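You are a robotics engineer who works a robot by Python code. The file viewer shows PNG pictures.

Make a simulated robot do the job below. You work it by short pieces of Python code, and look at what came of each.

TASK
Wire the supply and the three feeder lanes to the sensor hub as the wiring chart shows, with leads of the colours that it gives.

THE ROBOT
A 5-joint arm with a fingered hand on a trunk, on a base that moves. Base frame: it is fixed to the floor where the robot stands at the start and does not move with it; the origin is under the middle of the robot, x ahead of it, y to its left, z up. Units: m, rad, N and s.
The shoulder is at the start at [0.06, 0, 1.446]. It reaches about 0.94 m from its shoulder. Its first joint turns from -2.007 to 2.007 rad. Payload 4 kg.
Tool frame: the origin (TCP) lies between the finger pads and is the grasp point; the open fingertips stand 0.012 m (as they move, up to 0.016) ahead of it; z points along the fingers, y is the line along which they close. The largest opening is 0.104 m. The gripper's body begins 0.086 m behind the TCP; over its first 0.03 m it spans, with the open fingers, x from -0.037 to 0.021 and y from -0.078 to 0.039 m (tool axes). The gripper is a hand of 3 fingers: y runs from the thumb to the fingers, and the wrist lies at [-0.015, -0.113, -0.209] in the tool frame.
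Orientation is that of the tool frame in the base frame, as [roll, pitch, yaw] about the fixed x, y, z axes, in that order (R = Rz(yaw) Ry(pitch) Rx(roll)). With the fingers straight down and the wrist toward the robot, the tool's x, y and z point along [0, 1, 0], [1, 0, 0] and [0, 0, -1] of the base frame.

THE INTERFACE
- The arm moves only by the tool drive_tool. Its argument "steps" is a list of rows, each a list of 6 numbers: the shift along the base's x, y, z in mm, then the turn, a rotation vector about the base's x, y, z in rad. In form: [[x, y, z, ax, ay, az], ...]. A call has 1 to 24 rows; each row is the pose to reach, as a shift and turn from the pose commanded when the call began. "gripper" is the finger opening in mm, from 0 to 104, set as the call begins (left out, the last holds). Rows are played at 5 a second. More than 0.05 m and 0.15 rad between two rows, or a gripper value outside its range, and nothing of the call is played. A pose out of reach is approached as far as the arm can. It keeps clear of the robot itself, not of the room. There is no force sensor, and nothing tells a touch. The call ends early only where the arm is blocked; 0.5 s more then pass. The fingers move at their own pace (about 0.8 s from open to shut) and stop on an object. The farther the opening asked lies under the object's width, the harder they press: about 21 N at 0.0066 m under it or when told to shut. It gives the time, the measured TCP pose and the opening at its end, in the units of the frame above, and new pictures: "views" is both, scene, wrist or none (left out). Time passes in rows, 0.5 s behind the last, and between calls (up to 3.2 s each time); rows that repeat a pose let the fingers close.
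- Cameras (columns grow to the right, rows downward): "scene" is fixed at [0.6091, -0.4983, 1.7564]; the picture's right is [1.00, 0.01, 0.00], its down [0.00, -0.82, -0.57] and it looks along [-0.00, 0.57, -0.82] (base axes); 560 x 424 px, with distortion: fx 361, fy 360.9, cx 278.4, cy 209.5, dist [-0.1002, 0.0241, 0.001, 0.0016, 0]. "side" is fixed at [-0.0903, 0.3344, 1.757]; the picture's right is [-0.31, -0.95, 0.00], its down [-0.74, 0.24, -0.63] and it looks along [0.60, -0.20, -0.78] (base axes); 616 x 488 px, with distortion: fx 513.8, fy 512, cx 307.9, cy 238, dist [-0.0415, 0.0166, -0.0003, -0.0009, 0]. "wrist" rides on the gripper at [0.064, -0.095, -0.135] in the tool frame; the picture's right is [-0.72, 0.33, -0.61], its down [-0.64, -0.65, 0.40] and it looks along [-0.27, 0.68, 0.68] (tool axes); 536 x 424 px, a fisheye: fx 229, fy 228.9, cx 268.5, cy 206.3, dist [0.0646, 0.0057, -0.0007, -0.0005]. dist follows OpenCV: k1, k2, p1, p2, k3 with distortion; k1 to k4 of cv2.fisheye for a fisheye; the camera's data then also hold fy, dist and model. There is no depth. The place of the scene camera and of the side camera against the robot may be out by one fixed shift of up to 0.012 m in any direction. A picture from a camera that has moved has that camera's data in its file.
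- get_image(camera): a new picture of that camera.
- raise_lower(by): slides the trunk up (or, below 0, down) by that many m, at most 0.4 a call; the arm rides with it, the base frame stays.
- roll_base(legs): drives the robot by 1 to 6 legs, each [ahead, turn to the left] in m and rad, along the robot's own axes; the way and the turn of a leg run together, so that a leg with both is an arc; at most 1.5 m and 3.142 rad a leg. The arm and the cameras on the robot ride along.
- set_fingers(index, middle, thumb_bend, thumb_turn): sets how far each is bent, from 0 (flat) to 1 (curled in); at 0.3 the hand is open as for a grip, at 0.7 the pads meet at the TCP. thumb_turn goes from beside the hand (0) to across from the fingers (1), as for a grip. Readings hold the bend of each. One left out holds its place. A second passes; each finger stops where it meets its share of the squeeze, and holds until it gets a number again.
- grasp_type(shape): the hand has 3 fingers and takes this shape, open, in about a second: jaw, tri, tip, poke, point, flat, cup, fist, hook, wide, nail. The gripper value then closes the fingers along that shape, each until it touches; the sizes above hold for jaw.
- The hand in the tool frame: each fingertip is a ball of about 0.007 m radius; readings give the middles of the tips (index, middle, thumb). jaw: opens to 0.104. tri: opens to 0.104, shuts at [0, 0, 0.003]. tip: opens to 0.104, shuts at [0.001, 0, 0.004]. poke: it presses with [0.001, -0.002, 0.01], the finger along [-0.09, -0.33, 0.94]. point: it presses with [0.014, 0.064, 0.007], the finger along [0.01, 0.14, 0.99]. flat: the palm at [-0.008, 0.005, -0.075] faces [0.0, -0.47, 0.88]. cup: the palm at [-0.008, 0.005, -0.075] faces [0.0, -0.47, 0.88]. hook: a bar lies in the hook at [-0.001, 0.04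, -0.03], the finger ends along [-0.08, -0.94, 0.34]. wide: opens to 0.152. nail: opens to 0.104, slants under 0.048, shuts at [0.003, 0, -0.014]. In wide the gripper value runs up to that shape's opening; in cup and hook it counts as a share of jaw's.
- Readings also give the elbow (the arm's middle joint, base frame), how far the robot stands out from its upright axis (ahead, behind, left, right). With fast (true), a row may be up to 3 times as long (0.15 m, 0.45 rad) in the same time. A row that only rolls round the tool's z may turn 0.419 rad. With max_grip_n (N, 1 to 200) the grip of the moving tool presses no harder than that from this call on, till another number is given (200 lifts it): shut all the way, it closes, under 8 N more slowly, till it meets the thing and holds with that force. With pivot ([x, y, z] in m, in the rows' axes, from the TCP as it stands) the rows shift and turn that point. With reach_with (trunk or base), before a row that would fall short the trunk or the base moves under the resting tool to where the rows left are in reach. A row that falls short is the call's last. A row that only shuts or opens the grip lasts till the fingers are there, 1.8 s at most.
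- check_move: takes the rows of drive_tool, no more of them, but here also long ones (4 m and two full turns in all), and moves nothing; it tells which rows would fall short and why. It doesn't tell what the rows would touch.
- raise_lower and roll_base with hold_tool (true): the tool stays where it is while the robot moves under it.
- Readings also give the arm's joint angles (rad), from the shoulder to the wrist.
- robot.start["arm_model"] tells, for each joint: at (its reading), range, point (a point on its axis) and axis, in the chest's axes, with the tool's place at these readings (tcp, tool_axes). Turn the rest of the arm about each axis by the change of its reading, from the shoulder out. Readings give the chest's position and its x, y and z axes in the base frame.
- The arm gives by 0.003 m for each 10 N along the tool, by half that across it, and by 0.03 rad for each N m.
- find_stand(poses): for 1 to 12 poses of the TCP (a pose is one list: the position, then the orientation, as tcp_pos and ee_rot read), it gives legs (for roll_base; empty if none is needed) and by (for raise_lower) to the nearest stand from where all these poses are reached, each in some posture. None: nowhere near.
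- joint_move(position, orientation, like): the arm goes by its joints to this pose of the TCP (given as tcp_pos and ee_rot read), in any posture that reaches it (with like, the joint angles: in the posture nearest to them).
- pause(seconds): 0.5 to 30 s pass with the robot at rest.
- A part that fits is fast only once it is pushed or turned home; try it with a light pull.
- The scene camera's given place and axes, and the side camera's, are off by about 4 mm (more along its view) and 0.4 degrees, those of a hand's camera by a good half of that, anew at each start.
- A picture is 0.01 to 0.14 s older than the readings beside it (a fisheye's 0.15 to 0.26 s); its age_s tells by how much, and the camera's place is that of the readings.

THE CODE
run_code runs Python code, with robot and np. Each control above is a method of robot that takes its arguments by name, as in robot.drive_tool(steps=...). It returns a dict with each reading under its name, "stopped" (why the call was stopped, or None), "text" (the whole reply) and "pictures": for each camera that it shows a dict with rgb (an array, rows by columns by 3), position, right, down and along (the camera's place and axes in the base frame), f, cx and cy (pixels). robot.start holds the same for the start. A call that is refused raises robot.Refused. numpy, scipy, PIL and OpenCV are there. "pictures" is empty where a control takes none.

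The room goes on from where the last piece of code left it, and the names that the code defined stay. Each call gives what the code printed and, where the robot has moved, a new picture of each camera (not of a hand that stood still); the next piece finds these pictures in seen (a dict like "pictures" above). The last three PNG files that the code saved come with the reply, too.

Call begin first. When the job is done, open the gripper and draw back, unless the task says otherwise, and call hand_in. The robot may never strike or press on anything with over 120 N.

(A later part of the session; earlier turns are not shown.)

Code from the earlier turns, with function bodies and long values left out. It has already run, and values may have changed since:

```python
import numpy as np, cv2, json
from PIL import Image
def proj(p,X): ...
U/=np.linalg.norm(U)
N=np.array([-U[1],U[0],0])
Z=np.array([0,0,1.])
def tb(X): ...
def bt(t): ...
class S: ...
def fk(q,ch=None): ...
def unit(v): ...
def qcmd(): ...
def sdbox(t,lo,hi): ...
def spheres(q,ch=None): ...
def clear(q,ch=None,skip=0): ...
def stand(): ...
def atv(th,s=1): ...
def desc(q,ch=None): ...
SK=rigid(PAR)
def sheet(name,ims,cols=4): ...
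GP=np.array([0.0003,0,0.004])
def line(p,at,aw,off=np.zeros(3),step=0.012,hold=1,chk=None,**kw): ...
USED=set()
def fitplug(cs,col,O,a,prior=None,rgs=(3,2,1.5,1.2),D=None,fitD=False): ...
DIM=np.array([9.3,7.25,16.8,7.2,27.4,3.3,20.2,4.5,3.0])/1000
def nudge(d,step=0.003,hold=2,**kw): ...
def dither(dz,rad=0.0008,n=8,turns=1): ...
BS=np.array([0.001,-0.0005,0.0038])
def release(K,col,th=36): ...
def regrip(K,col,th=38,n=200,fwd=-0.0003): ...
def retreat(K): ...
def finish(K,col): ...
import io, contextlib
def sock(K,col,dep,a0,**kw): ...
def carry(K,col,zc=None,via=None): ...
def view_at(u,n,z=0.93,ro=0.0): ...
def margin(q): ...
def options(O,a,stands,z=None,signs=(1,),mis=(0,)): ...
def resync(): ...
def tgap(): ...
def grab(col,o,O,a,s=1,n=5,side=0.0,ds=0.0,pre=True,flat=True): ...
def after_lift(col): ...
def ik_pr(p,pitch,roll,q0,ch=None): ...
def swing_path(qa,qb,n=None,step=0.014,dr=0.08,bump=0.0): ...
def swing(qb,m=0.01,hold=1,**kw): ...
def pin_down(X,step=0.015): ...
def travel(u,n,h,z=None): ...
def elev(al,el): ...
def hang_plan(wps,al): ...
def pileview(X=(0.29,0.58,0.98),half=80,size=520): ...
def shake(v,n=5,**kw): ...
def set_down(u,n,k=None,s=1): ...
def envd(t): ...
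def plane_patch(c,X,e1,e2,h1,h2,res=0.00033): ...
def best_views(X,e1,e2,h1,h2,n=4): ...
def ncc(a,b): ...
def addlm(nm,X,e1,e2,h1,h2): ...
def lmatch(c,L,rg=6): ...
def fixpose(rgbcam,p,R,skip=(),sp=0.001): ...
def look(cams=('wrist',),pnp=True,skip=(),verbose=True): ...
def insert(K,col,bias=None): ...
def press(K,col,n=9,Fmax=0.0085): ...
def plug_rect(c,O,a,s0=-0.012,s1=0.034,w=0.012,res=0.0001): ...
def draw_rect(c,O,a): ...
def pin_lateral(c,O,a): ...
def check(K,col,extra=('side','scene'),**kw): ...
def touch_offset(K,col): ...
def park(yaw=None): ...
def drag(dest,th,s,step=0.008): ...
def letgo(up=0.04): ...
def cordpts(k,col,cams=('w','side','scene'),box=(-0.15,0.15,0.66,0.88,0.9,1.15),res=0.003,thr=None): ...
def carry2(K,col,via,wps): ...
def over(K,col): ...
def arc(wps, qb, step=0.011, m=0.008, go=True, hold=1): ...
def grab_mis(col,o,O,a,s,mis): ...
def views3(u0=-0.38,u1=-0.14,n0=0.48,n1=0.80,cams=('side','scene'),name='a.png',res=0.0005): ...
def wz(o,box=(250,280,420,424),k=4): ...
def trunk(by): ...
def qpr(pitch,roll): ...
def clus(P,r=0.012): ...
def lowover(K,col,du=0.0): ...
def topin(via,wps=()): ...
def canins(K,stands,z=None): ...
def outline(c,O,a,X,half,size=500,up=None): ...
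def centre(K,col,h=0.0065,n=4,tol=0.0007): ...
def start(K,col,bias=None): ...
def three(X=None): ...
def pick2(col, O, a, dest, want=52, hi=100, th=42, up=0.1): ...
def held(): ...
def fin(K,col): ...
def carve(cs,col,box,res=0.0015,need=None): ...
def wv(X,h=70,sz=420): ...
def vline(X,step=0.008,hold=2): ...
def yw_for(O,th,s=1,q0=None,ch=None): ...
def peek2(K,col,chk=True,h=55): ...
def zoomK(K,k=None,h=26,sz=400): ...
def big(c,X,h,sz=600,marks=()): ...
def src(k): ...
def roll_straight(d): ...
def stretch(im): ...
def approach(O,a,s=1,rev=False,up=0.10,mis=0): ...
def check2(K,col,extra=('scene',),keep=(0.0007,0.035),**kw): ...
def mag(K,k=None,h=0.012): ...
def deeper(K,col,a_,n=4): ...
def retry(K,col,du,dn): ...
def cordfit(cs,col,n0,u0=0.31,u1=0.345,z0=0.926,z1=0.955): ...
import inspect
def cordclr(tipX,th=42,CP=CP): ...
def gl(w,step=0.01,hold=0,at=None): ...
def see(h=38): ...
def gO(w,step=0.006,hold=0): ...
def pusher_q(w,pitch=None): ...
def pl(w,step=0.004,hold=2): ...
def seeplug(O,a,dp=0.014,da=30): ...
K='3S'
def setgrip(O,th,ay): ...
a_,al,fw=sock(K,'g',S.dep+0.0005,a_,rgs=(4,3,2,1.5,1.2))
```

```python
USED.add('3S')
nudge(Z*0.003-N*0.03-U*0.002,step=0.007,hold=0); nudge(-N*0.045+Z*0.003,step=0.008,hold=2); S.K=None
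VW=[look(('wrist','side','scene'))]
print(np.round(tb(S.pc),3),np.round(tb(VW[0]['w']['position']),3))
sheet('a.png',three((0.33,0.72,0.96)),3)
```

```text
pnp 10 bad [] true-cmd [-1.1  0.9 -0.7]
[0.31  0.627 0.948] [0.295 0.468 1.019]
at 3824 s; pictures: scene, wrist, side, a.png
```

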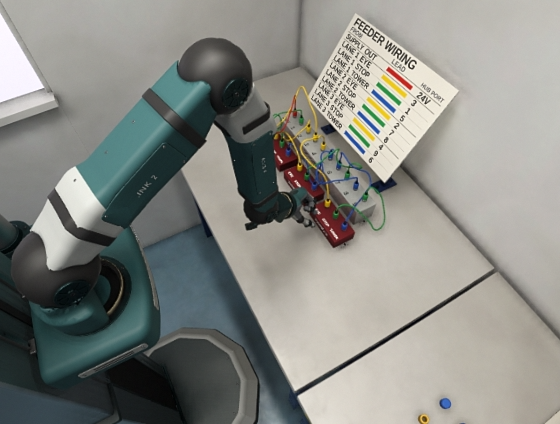

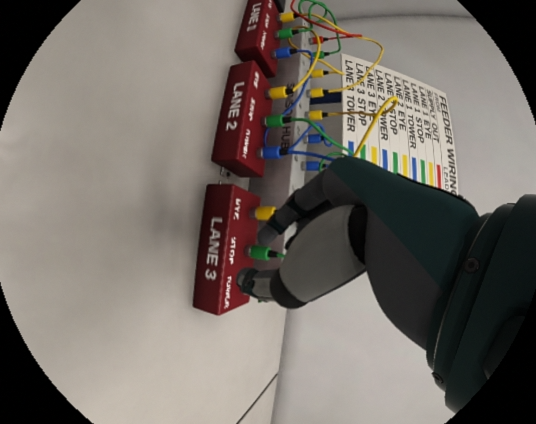

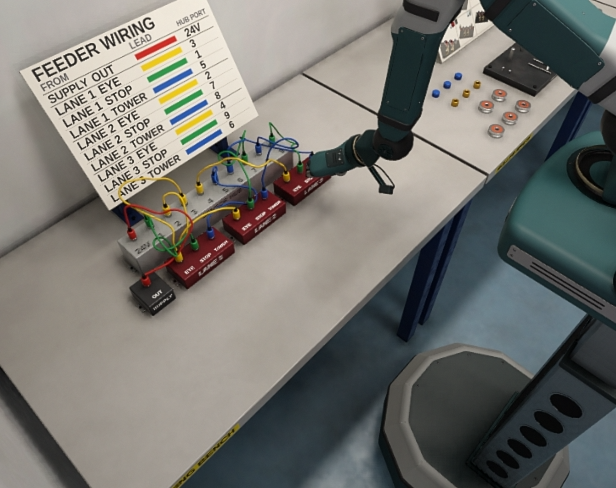

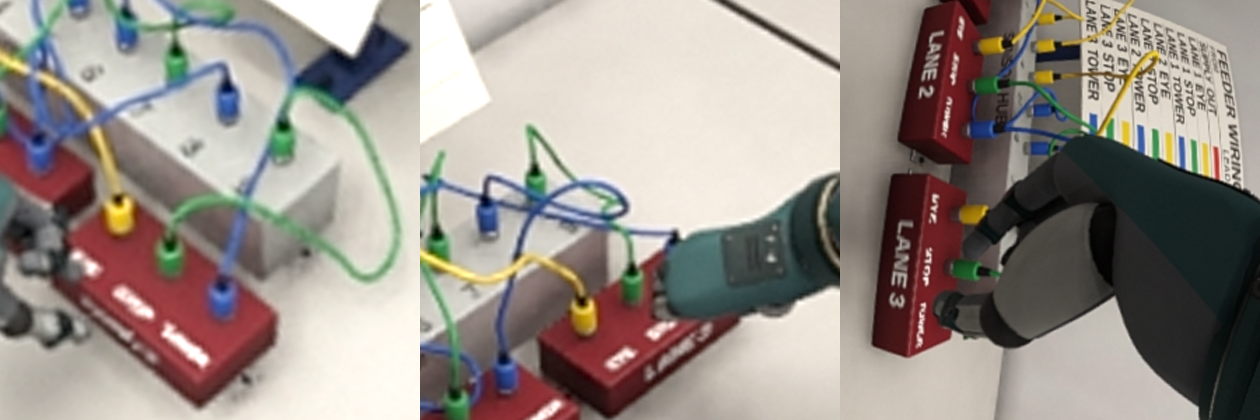

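```python
CAMT=np.array([0.064,-0.095,-0.135]); ALT=np.array([-0.27,0.68,0.68]); RT=np.array([-0.72,0.33,-0.61]); DT=np.array([-0.64,-0.65,0.40])
def viewscore(q,X):
    p,R,_=fk(q); C=p+R@CAMT; d=X-C; L=np.linalg.norm(d); dt=R.T@d/L
    ang=np.arccos(dt@unit(ALT)); ph=np.arctan2(dt@DT,dt@RT); r=229*ang*(1+0.0646*ang**2); px,py=268+r*np.cos(ph),206+r*np.sin(ph)
    vis=(r<255) and 15<px<520 and 15<py<410 and not (px>215 and 130<py<330) and not (px>400 and py>150)
    return L/229/np.sqrt(1-(d[2]/L)**2)*1000,vis,(int(px),int(py))
def cordzone(q):
    X_,R_=spheres(q); return (sdbox(tb(X_),(-0.2,0.632,0.8),(0.42,0.9,1.085))-R_).min()
def bestview(X,n=500,seed=0):
    rng=np.random.default_rng(seed); q0=qcmd(); out=[]; t=tb(X)
    for i in range(n):
        pt=rng.uniform(1.7,3.2); ro=rng.uniform(-1.5,2.6); q,e=ik_pr(bt([t[0],0.58,0.95]),pt,ro,q0); p,R,_=fk(q)
        C=bt([t[0]+rng.uniform(-0.1,0.1),rng.uniform(0.54,0.60),rng.uniform(0.95,1.05)]); q,e=ik_pr(C-R@CAMT,pt,ro,q)
        if e>1e-3 or margin(q)<0.1: continue
        s,vis,px=viewscore(q,X)
        if vis and cordzone(q)>0.004 and clear(q)[0]>0.012: out.append((s,pt,ro,q,px))
    return sorted(out,key=lambda x:x[0])
for K_ in ('6','2S'):
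    for s,pt,ro,q,px in bestview(SK[K_]+Z*0.012,400)[:4]:
        p,R,_=fk(q); print(K_,'%.2f mm/px pitch %.2f roll %.2f'%(s,pt,ro),px,'tcp',np.round(tb(p),3),'cam',np.round(tb(p+R@CAMT),3),desc(q))
```

```text
at 3824 s; pictures: none, as the robot has not moved
```

```python
X=SK['2S']+Z*0.012; t=tb(X); q0=qcmd()
for pt,ro in [(2.2,-0.9),(2.5,0),(2.5,0.6),(2.5,1.2),(2.8,1.2),(3.1,0.6),(3.1,1.2),(2.2,1.6),(2.6,1.8)]:
    q,e=ik_pr(bt([t[0],0.58,0.90]),pt,ro,q0); p,R,_=fk(q); C=tb(p+R@CAMT)
    print(pt,ro,'e %.4f'%e,'cam',np.round(C,3),viewscore(q,X),viewscore(q,SK['5']+Z*0.012),'cz %.3f'%cordzone(q),clear(q),'m %.2f'%margin(q))
```

```text
2.2 -0.9 e 0.0000 cam [0.197 0.419 0.959] (np.float64(1.2938055975533542), False, (296, 279)) (np.float64(1.6826881929830566), False, (324, 281)) cz 0.036 (0.0279, 'table', 1) m 0.55
2.5 0 e 0.0000 cam [0.139 0.467 1.035] (np.float64(1.3262522628127726), False, (334, 200)) (np.float64(1.571302252368019), False, (369, 163)) cz -0.001 (0.0279, 'table', 0) m 0.65
2.5 0.6 e 0.0000 cam [0.136 0.499 1.056] (np.float64(1.3547778489505518), False, (303, 150)) (np.float64(1.5103904168392517), True, (315, 90)) cz -0.005 (0.0267, 'table', 0) m 0.63
2.5 1.2 e 0.0000 cam [0.157 0.527 1.069] (np.float64(1.3991057412402268), True, (246, 126)) (np.float64(1.460317111841854), True, (223, 60)) cz 0.011 (0.0234, 'table', 0) m 0.59
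2.8 1.2 e 0.0000 cam [0.136 0.575 1.076] (np.float64(1.4999971897131898), True, (246, 104)) (np.float64(1.3454536638234578), True, (223, 16)) cz -0.002 (0.0205, 'table', 0) m 0.75
3.1 0.6 e 0.0000 cam [0.094 0.59  1.067] (np.float64(1.398327370489384), True, (338, 119)) (np.float64(1.2662653624569773), True, (378, 27)) cz -0.036 (0.0182, 'lanes', 4) m 1.09
3.1 1.2 e 0.0000 cam [0.114 0.622 1.067] (np.float64(1.602288862835502), True, (253, 85)) (np.float64(1.1837182799331363), np.False_, (234, -33)) cz -0.018 (0.0186, 'table', 0) m 1.00
2.2 1.6 e 0.0000 cam [0.2   0.496 1.049] (np.float64(1.3256838067351313), False, (218, 151)) (np.float64(1.5213514299558617), True, (182, 107)) cz 0.025 (0.0193, 'table', 5) m 0.56
2.6 1.8 e 0.0000 cam [0.185 0.559 1.073] (np.float64(1.4326825700213128), True, (178, 137)) (np.float64(1.3904681507417949), True, (117, 82)) cz 0.032 (0.0188, 'table', 0) m 0.59
at 3824 s; pictures: none, as the robot has not moved
```

```python
COL={'24V':'r','S':'r','1':'g','2':'y','3':'y','4':'y','5':'b','6':'b','7':'g','8':'b','9':'g'}
for l in '123': COL[l+'E']='y'; COL[l+'S']='g'; COL[l+'T']='b'
print(list(SK)); KS=[k_ for k_ in SK]
for k_ in KS:
    if k_ not in COL: COL[k_]='r'
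def depth1(k,K):
    c=dict(k['w']); uv=proj(c,np.array([SK[K]+Z*0.012]))[0]; px,py=uv
    if not(20<px<515 and 14<py<410) or np.hypot(px-268,py-206)>245 or (px>228 and 175<py<315) or (px>290 and 150<py<330): return None
    L=np.linalg.norm(c['position']-SK[K])
    if L>0.40: return None
    c['zmin']=SK[K][2]+0.0012; c['occ']=[]
    def pr(O_,a_):
        X=O_+a_*(SK[K][2]-O_[2])/a_[2]; return np.r_[(X-SK[K])[:2]/0.00025,a_[:2]/0.02]
    with contextlib.redirect_stdout(io.StringIO()): O_,a_=fitplug([c],COL[K],SK[K]+Z*(DIM[4]-0.009),-Z,pr,rgs=(2.5,2,1.5,1.2))
    return (DIM[4]-(SK[K][2]-O_[2])/a_[2])*1000,L,S.fit['rms'],S.fit['n'][0]
def table_depths(VW):
    for K_ in KS:
        r=[]
        for k in VW:
            try: d=depth1(k,K_)
            except Exception as e: d=None
            if d and d[3]>=18: r.append(d)
        if r: print('%4s median %.1f '%(K_,np.median([x[0] for x in r])),' '.join('%.1f'%x[0] for x in r))
at44=atv(44); VW=[]
line(bt([0.40,0.615,0.945]),at44,-Z,GP,0.015,hold=0); line(bt([0.44,0.68,0.945]),at44,-Z,GP,0.015,hold=3); VW.append(look(verbose=False))
for w in [(0.42,0.64,0.945),(0.38,0.61,0.94),(0.33,0.605,0.935),(0.28,0.60,0.935),(0.23,0.60,0.935),(0.18,0.595,0.935)]:
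    line(bt(w),at44,-Z,GP,0.015,hold=3); VW.append(look(verbose=False))
table_depths(VW)
```

```text
['24V', '1', '2', '3', '4', '5', '6', '7', '8', '9', '1E', '1S', '1T', '2E', '2S', '2T', '3E', '3S', '3T', 'S']
at 3840 s; pictures: scene, wrist, side
```

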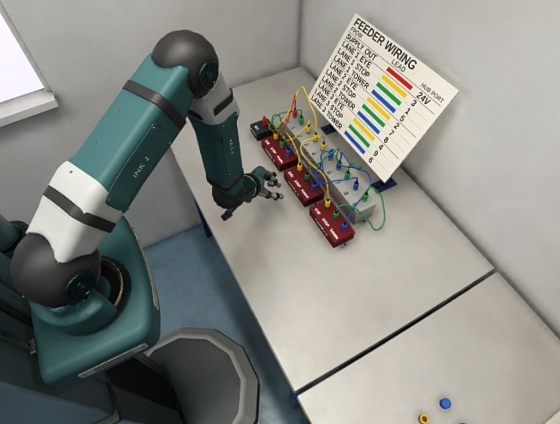

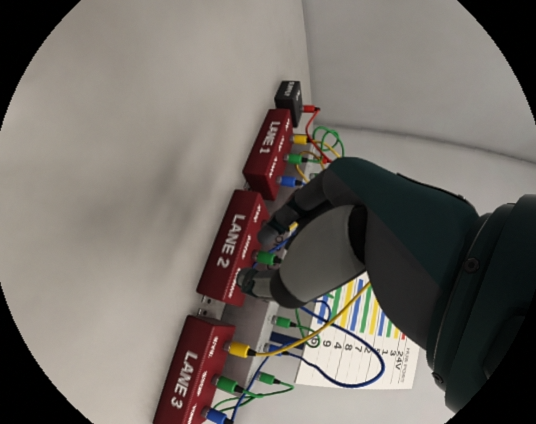

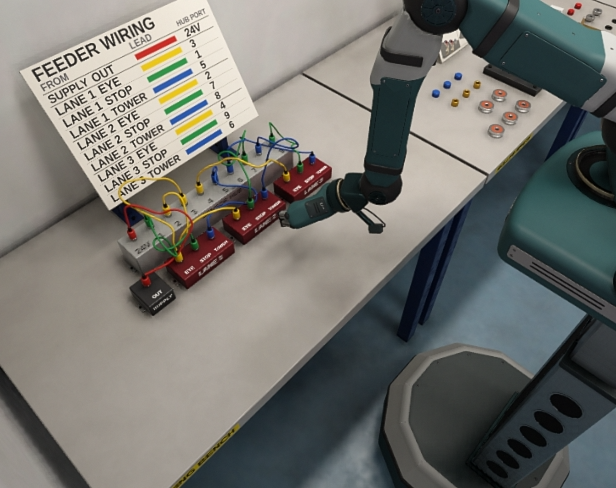

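```python
print([k['nob'] for k in VW]); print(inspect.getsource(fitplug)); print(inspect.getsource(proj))
print(proj(VW[0]['w'],np.array([SK['3T']+Z*0.012])))
print(depth1(VW[0],'3T'))
```

```text
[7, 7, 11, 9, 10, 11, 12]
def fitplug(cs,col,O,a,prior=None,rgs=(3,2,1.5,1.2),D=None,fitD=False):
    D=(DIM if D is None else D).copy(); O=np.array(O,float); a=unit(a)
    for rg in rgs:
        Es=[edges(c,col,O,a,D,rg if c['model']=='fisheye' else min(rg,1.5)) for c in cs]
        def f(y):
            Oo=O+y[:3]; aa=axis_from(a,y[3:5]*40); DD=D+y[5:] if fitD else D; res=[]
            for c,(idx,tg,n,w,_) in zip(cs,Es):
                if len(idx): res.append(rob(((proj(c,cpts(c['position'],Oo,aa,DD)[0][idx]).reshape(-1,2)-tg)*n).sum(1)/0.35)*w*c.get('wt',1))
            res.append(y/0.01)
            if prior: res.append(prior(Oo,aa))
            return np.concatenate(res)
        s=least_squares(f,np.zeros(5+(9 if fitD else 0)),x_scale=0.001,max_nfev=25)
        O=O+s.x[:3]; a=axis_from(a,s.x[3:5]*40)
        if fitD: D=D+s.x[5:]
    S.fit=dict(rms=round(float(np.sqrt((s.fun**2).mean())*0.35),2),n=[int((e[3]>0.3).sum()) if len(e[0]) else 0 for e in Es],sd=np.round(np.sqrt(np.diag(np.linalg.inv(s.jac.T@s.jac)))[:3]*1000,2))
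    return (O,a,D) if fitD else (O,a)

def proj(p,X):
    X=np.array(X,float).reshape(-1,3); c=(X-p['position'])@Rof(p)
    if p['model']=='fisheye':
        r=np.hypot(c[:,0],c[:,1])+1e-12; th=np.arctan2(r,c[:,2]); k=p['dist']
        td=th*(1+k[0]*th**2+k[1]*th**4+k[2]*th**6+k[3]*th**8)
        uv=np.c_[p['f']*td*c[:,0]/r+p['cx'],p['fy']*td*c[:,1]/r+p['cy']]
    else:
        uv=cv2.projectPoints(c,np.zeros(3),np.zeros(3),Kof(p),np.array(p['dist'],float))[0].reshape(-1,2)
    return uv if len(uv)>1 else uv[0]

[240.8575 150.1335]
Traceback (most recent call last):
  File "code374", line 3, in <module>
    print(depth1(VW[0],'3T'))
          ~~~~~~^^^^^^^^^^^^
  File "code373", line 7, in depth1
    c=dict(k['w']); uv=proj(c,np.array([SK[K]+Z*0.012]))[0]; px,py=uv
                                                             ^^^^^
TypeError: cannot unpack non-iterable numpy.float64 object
at 3840 s; pictures: none, as the robot has not moved
```

```python
def depth1(k,K,Lmax=0.42):
    c=dict(k['w']); px,py=proj(c,SK[K]+Z*0.012)
    if not(20<px<515 and 14<py<410) or np.hypot(px-268,py-206)>245 or (px>228 and 190<py<315) or (px>285 and 160<py<320): return None
    L=np.linalg.norm(c['position']-SK[K])
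    if L>Lmax: return None
    c['zmin']=SK[K][2]+0.0012; c['occ']=[]
    def pr(O_,a_):
        X=O_+a_*(SK[K][2]-O_[2])/a_[2]; return np.r_[(X-SK[K])[:2]/0.00025,a_[:2]/0.02]
    with contextlib.redirect_stdout(io.StringIO()): O_,a_=fitplug([c],COL[K],SK[K]+Z*(DIM[4]-0.009),-Z,pr,rgs=(2.5,2,1.5,1.2))
    return (DIM[4]-(SK[K][2]-O_[2])/a_[2])*1000,L,S.fit['rms'],S.fit['n'][0]
table_depths(VW)
def rowpic(k,z0,n0,u0,u1,h=0.06,res=0.00025):
    us=np.arange(u0,u1,res); zs=np.arange(z0+h-0.012,z0-0.012,-res); Ug,Zg=np.meshgrid(us,zs); X=bt(np.c_[Ug.ravel(),np.full(Ug.size,n0),Zg.ravel()]); uv=proj(k['w'],X).astype(np.float32)
    im=cv2.remap(k['w']['rgb'],uv[:,0].reshape(Ug.shape),uv[:,1].reshape(Ug.shape),cv2.INTER_CUBIC); im=np.ascontiguousarray(stretch(im))
    for zz in (0,0.0266): r=int((z0+h-0.012-z0-zz)/res); im[r,::6]=(255,0,255)
    return im
Image.fromarray(np.vstack([rowpic(VW[i],0.9265,0.798,-0.03,0.38) for i in (0,2)]+[rowpic(VW[i],0.8976,0.7035,-0.03,0.38) for i in (1,3)])).save('a.png')
```

```text
5 median 9.5  9.6 9.3 9.5
   6 median 9.8  9.8 9.9 9.4
   7 median 10.1  10.3 10.0 10.1 10.1
   8 median 9.8  9.8 9.6 9.8
   9 median 10.1  10.2 10.1 9.9
  1E median 9.6  9.6 9.7
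  1S median 9.8  9.3 10.0 9.8
  1T median 10.1  10.2 9.5 10.1 10.1
  2E median 10.0  9.8 10.1 9.9 10.2
  2S median 9.9  9.7 9.8 10.1 9.9
  2T median 9.8  9.8 9.7 10.0
  3E median 8.2  8.2 8.2 8.0 8.4
  3S median 10.1  10.3 10.3 10.0 10.1 10.0
  3T median 10.2  10.1 10.3 10.3 10.1
at 3840 s; pictures: a.png
```

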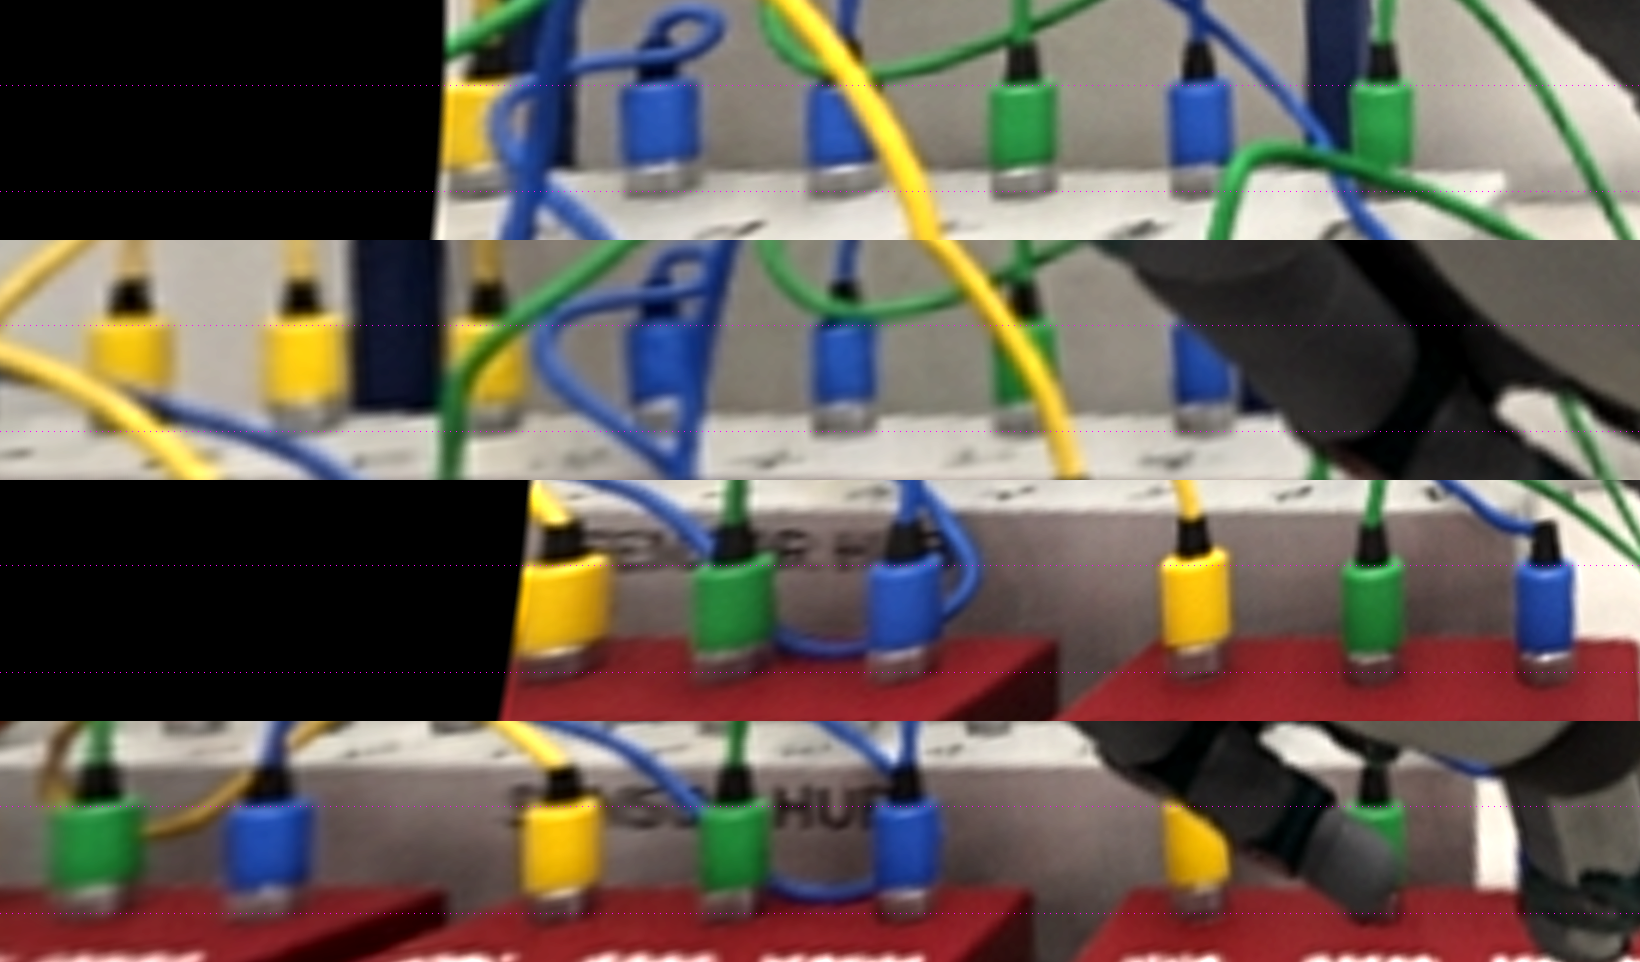

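```python
K='3E'; S.K=K; at36=atv(36); XR=SK[K]+Z*(DIM[4]+DIM[0]+0.004)
line(XR-N*0.095+U*0.0,at36,-Z,BS,0.015,hold=0); line(XR-N*0.03,at36,-Z,BS,0.01,hold=0); line(XR,at36,-Z,BS,0.006,hold=2); print(desc(qcmd()))
S.ims=[]; sock(K,'y',0.008,-Z,rgs=(4,3,2,1.5,1.2)); sheet('a.png',mag(K,S.k,0.011),4); sheet('b.png',three((0.27,0.70,0.96)),3)
```

```text
q=[-0.26  1.05  1.83 -0.61 -0.88] psi=105 zaz=53 yaz=143 clr=(0.0326, 'plugs', 3)
 dep 9.1 lean -4,1 give 0.1 pnp 12 al 23.1 fw -2.5 gap 26
at 3846 s; pictures: scene, wrist, side, a.png, b.png
```

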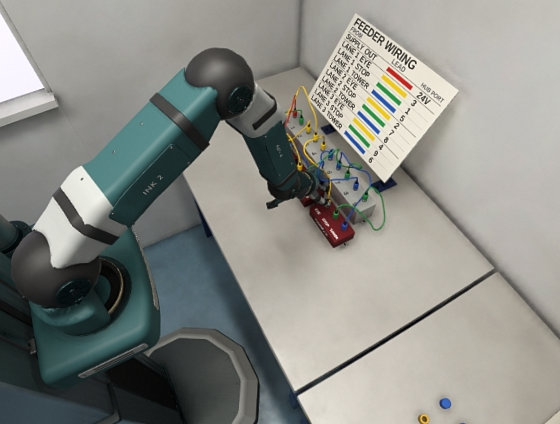

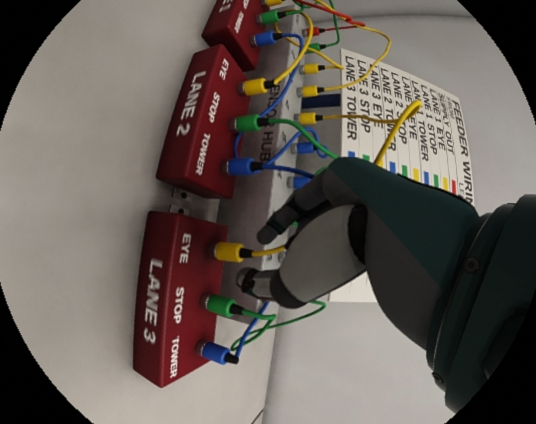

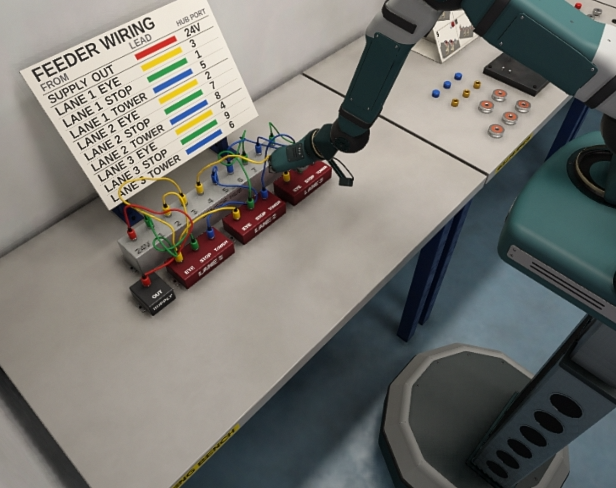

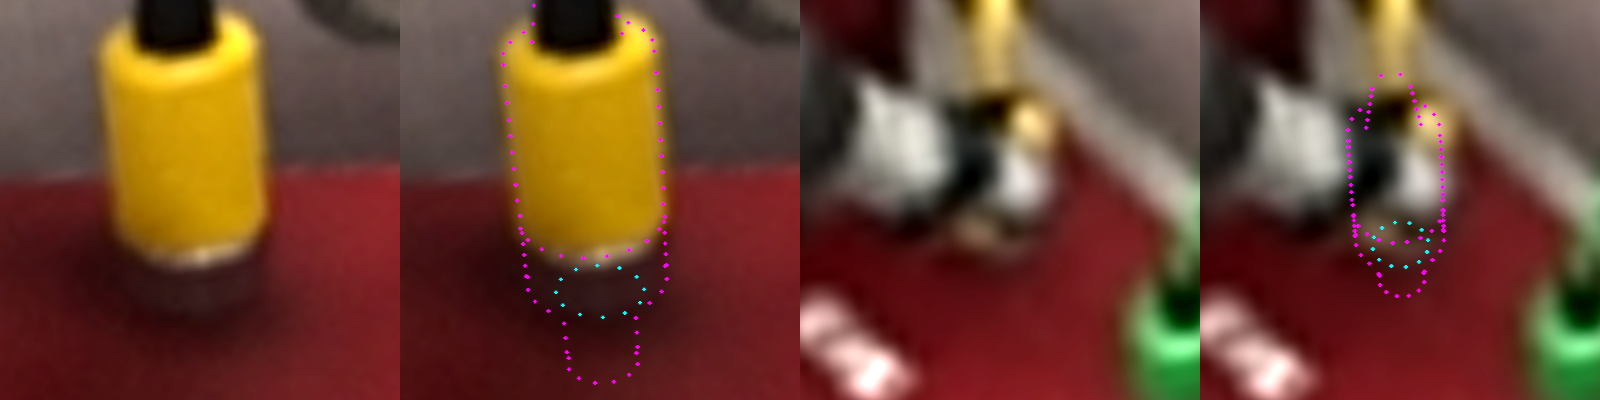

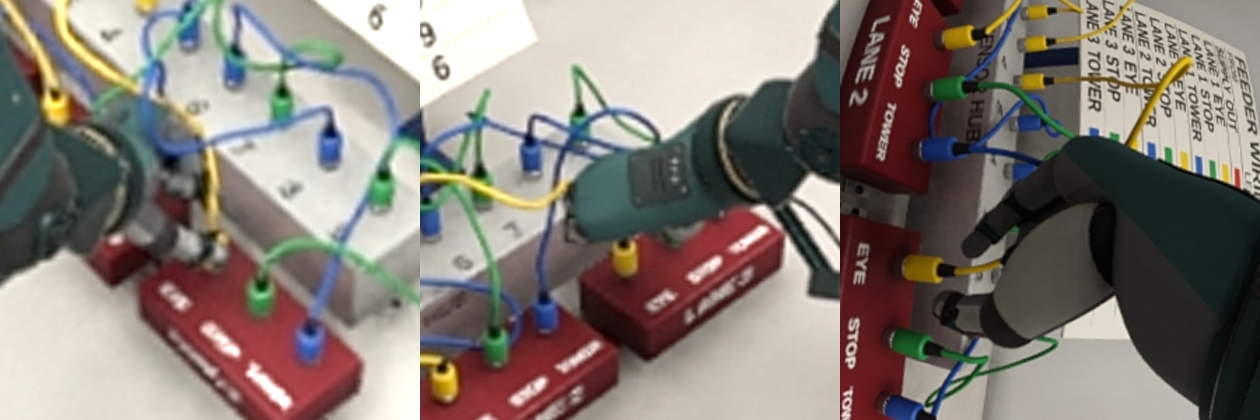

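```python
S.ims=[]
regrip(K,'y',th=37); press(K,'y'); release(K,'y'); print(S.dep)
sheet('b.png',S.ims[-7:],7); sheet('a.png',mag(K,S.k,0.011),4)
```

```text
dep 8.5 lean -3,-0 give 0.2 pnp 11 al 1.8 fw -1.2 gap 26
shut gap 0.0055
 dep 8.6 lean -0,-2 give 0.1 pnp 11 al 1.5 fw 0.1 gap 6
 dep 8.8 lean 1,0 give 1.6 pnp 11 al 1.5 fw -0.1 gap 6
 dep 9.6 lean -0,-1 give 2.9 pnp 11 al 1.6 fw -0.3 gap 6
 dep 10.3 lean -0,3 give 3.8 pnp 10 al 1.2 fw 0.4 gap 6
 dep 10.3 lean 0,-0 give 5.3 pnp 11 al 0.6 fw 0.1 gap 6
 dep 9.8 lean -0,-1 give 0.3 pnp 11 al 24.2 fw -0.5 gap 28
0.009820518824058318
at 3867 s; pictures: scene, wrist, side, b.png, a.png
```

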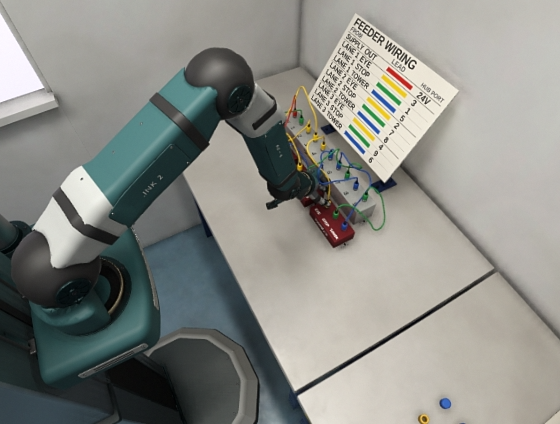

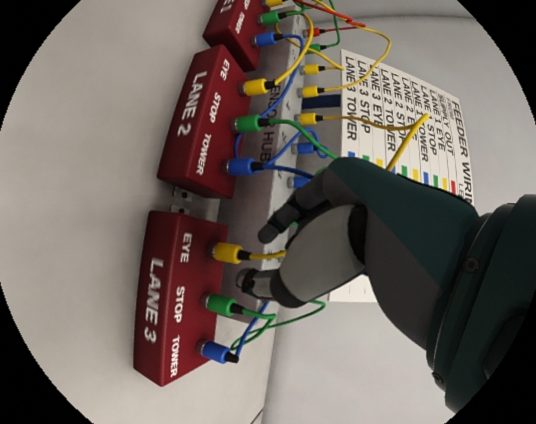

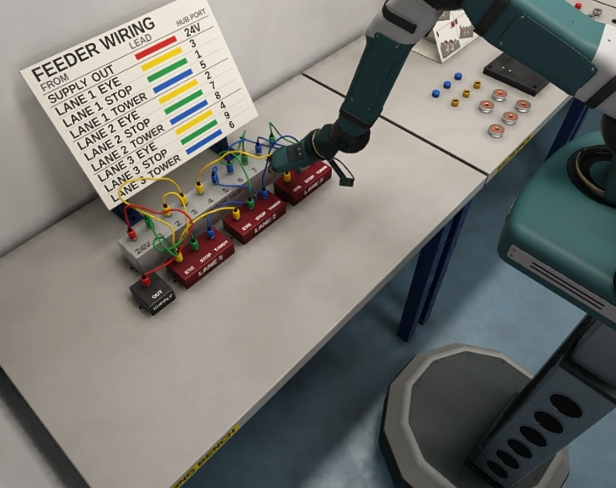

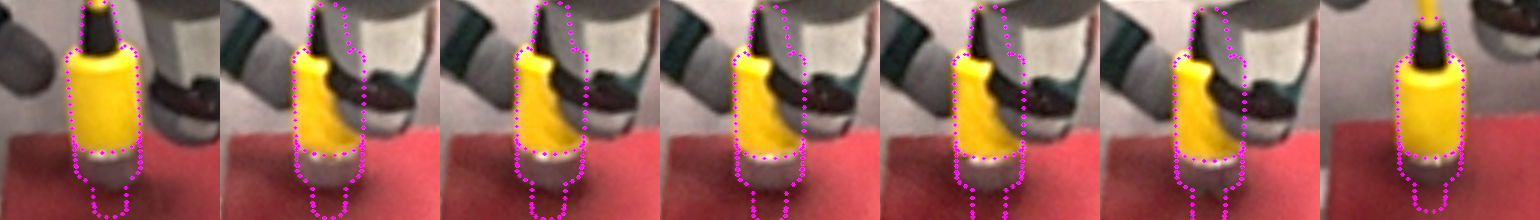

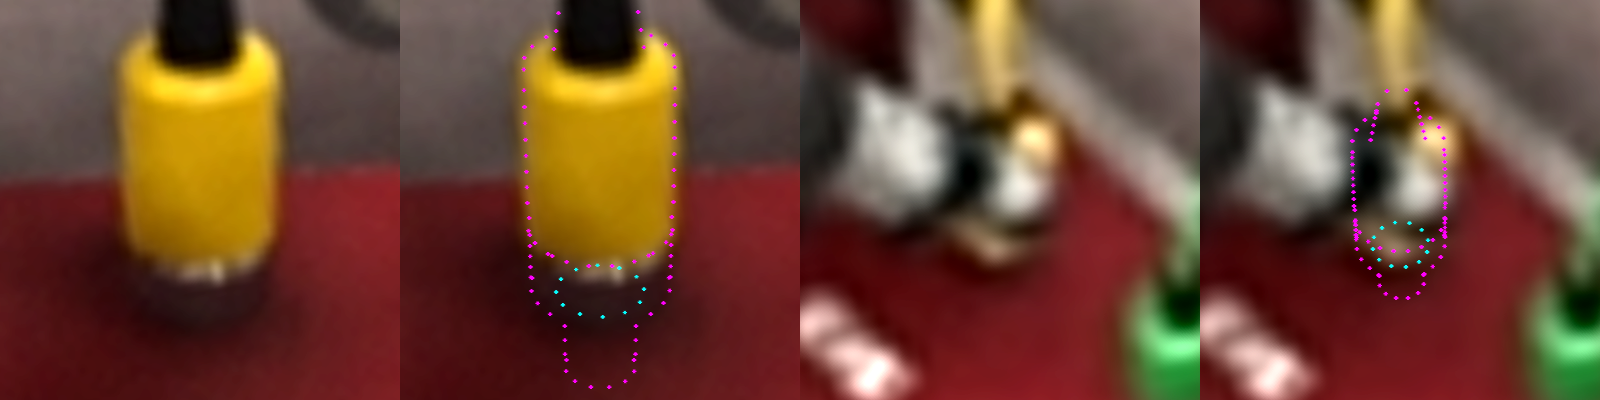

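```python
nudge(-N*0.03-U*0.002,step=0.007,hold=0); nudge(-N*0.03+U*0.005,step=0.008,hold=1); a1=three((0.26,0.68,0.99))
nudge(-N*0.04+U*0.01,step=0.01,hold=1); S.K=None; sheet('b.png',a1+three((0.26,0.68,0.99)),3)
VW=[]
for w in [(0.33,0.605,0.935),(0.38,0.61,0.94),(0.42,0.64,0.945)]:
    line(bt(w),at44,-Z,GP,0.015,hold=3); VW.append(look(verbose=False))
table_depths(VW)
```

```text
5 median 9.4  9.7 9.0
   6 median 9.5  9.4 9.6
   7 median 9.9  9.9 9.9
   8 median 9.5  9.5
  1T median 9.8  9.8
  2E median 9.9  9.8 9.9
  2S median 9.7  9.9 9.7 9.6
  2T median 9.6  9.9 9.6 9.6
  3E median 9.9  9.8 10.0
  3S median 10.2  10.2 10.1
  3T median 10.2  10.2
at 3878 s; pictures: scene, wrist, side, b.png
```

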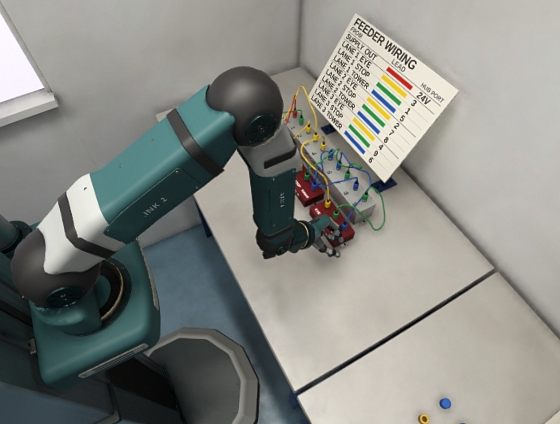

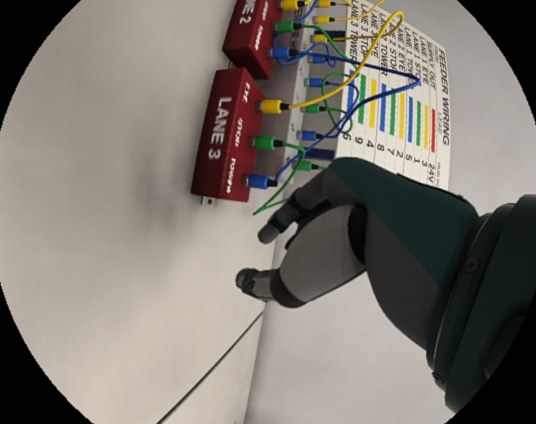

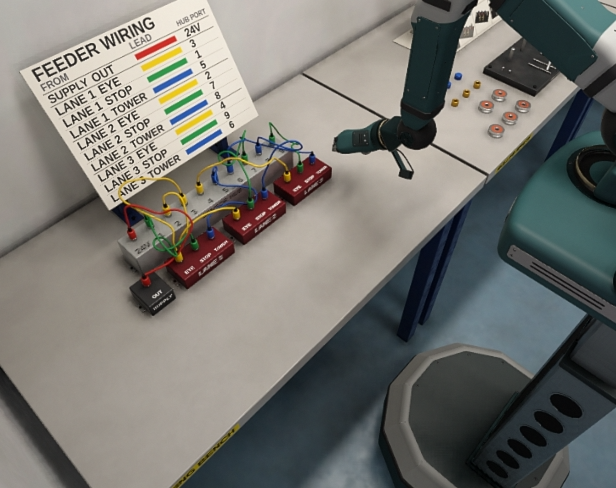

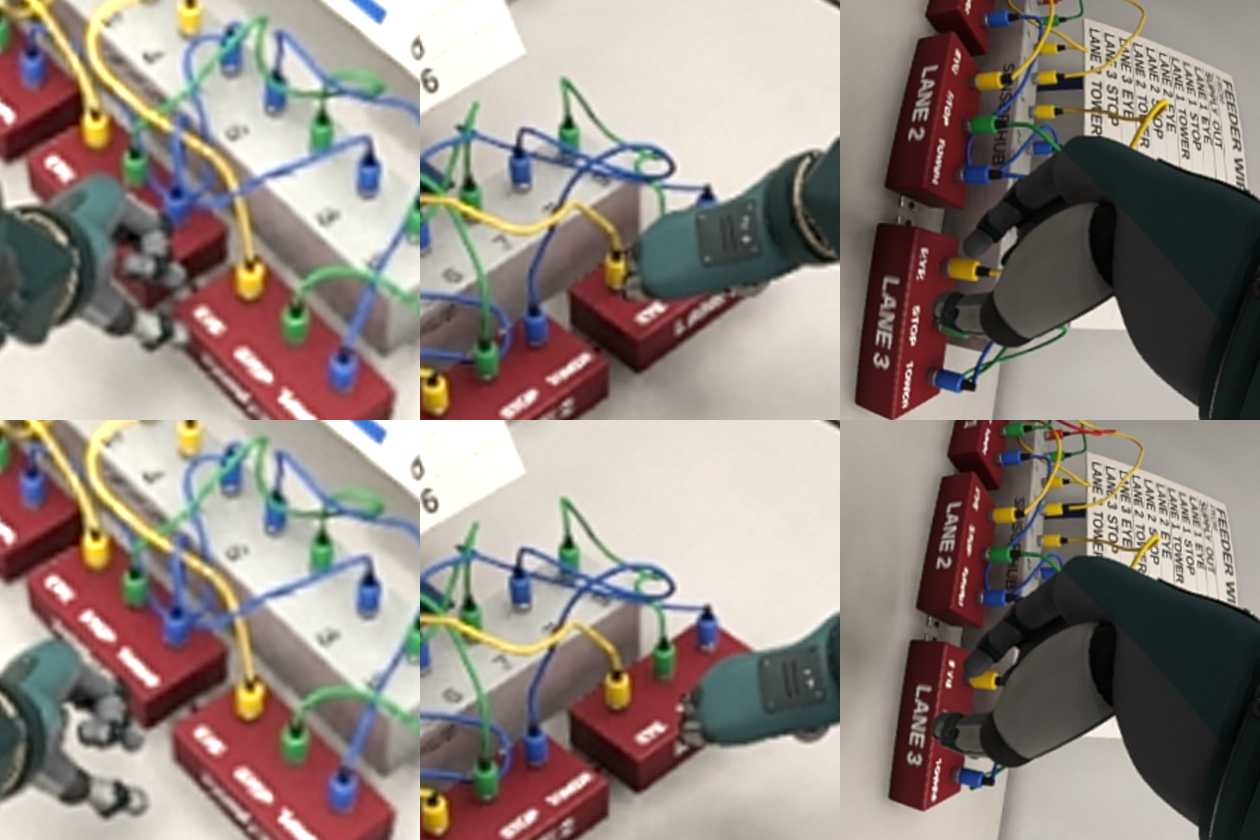

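```python
line(bt([0.43,0.60,0.97]),at44,-Z,GP,0.02,hold=0); travel(0.15,0.07,90); print(np.round(stand(),3))
q,e=ik_pr(bt([0.16,0.575,0.99]),2.25,-0.9,qcmd()); swing(q,step=0.02,dr=0.08,m=0.03,hold=0)
VW=[]
for w in [(0.20,0.60,0.94),(0.15,0.605,0.94),(0.10,0.605,0.94),(0.05,0.60,0.94),(0.0,0.59,0.935)]:
    line(bt(w),at44,-Z,GP,0.015,hold=3); VW.append(look(('wrist','side','scene'),verbose=False))
print([k['nob'] for k in VW]); table_depths(VW)
Image.fromarray(np.vstack([rowpic(VW[i],0.9265,0.798,-0.18,0.2) for i in (0,1,2)]+[rowpic(VW[i],0.8976,0.7035,-0.18,0.2) for i in (1,3)])).save('a.png')
```

```text
base (0.0634, 'bench2', 0) [[0.0, -1.614], [-0.253, 0.0], [0.0, 1.615]]
stand [ 0.148  0.07  89.846] None (array([-0.3,  3.1, -0.1]), array([ 0.001, -0.003,  0.003]))
resync [0.1 2.9 0.2] [ 0.8 -3.1  2.8]
[ 0.148  0.07  89.787]
[15, 16, 13, 11, 7]
 24V median 9.9  9.5 10.2
   1 median 7.7  7.9 7.4
   2 median 8.5  8.1 9.0
   3 median 9.0  9.0
   4 median 9.6  9.4 9.7
   5 median 9.2  9.2 9.3
   6 median 9.7  9.8 9.6
   7 median 9.6  9.6 9.6
   8 median 9.4  9.4
   9 median 9.9  9.9
  1E median 10.3  10.4 10.3 10.2 10.3
  1S median 9.7  9.4 9.7 9.7
  1T median 9.9  10.0 9.9
  2E median 9.8  9.8 9.8
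  2S median 9.8  9.7 9.9
  2T median 9.9  10.0 9.9 9.9
  3E median 9.9  10.0 9.8
  3S median 10.0  9.9 10.0
  3T median 10.0  9.9 10.1
   S median 9.8  9.8 9.5 9.8
at 3905 s; pictures: scene, wrist, side, a.png
```

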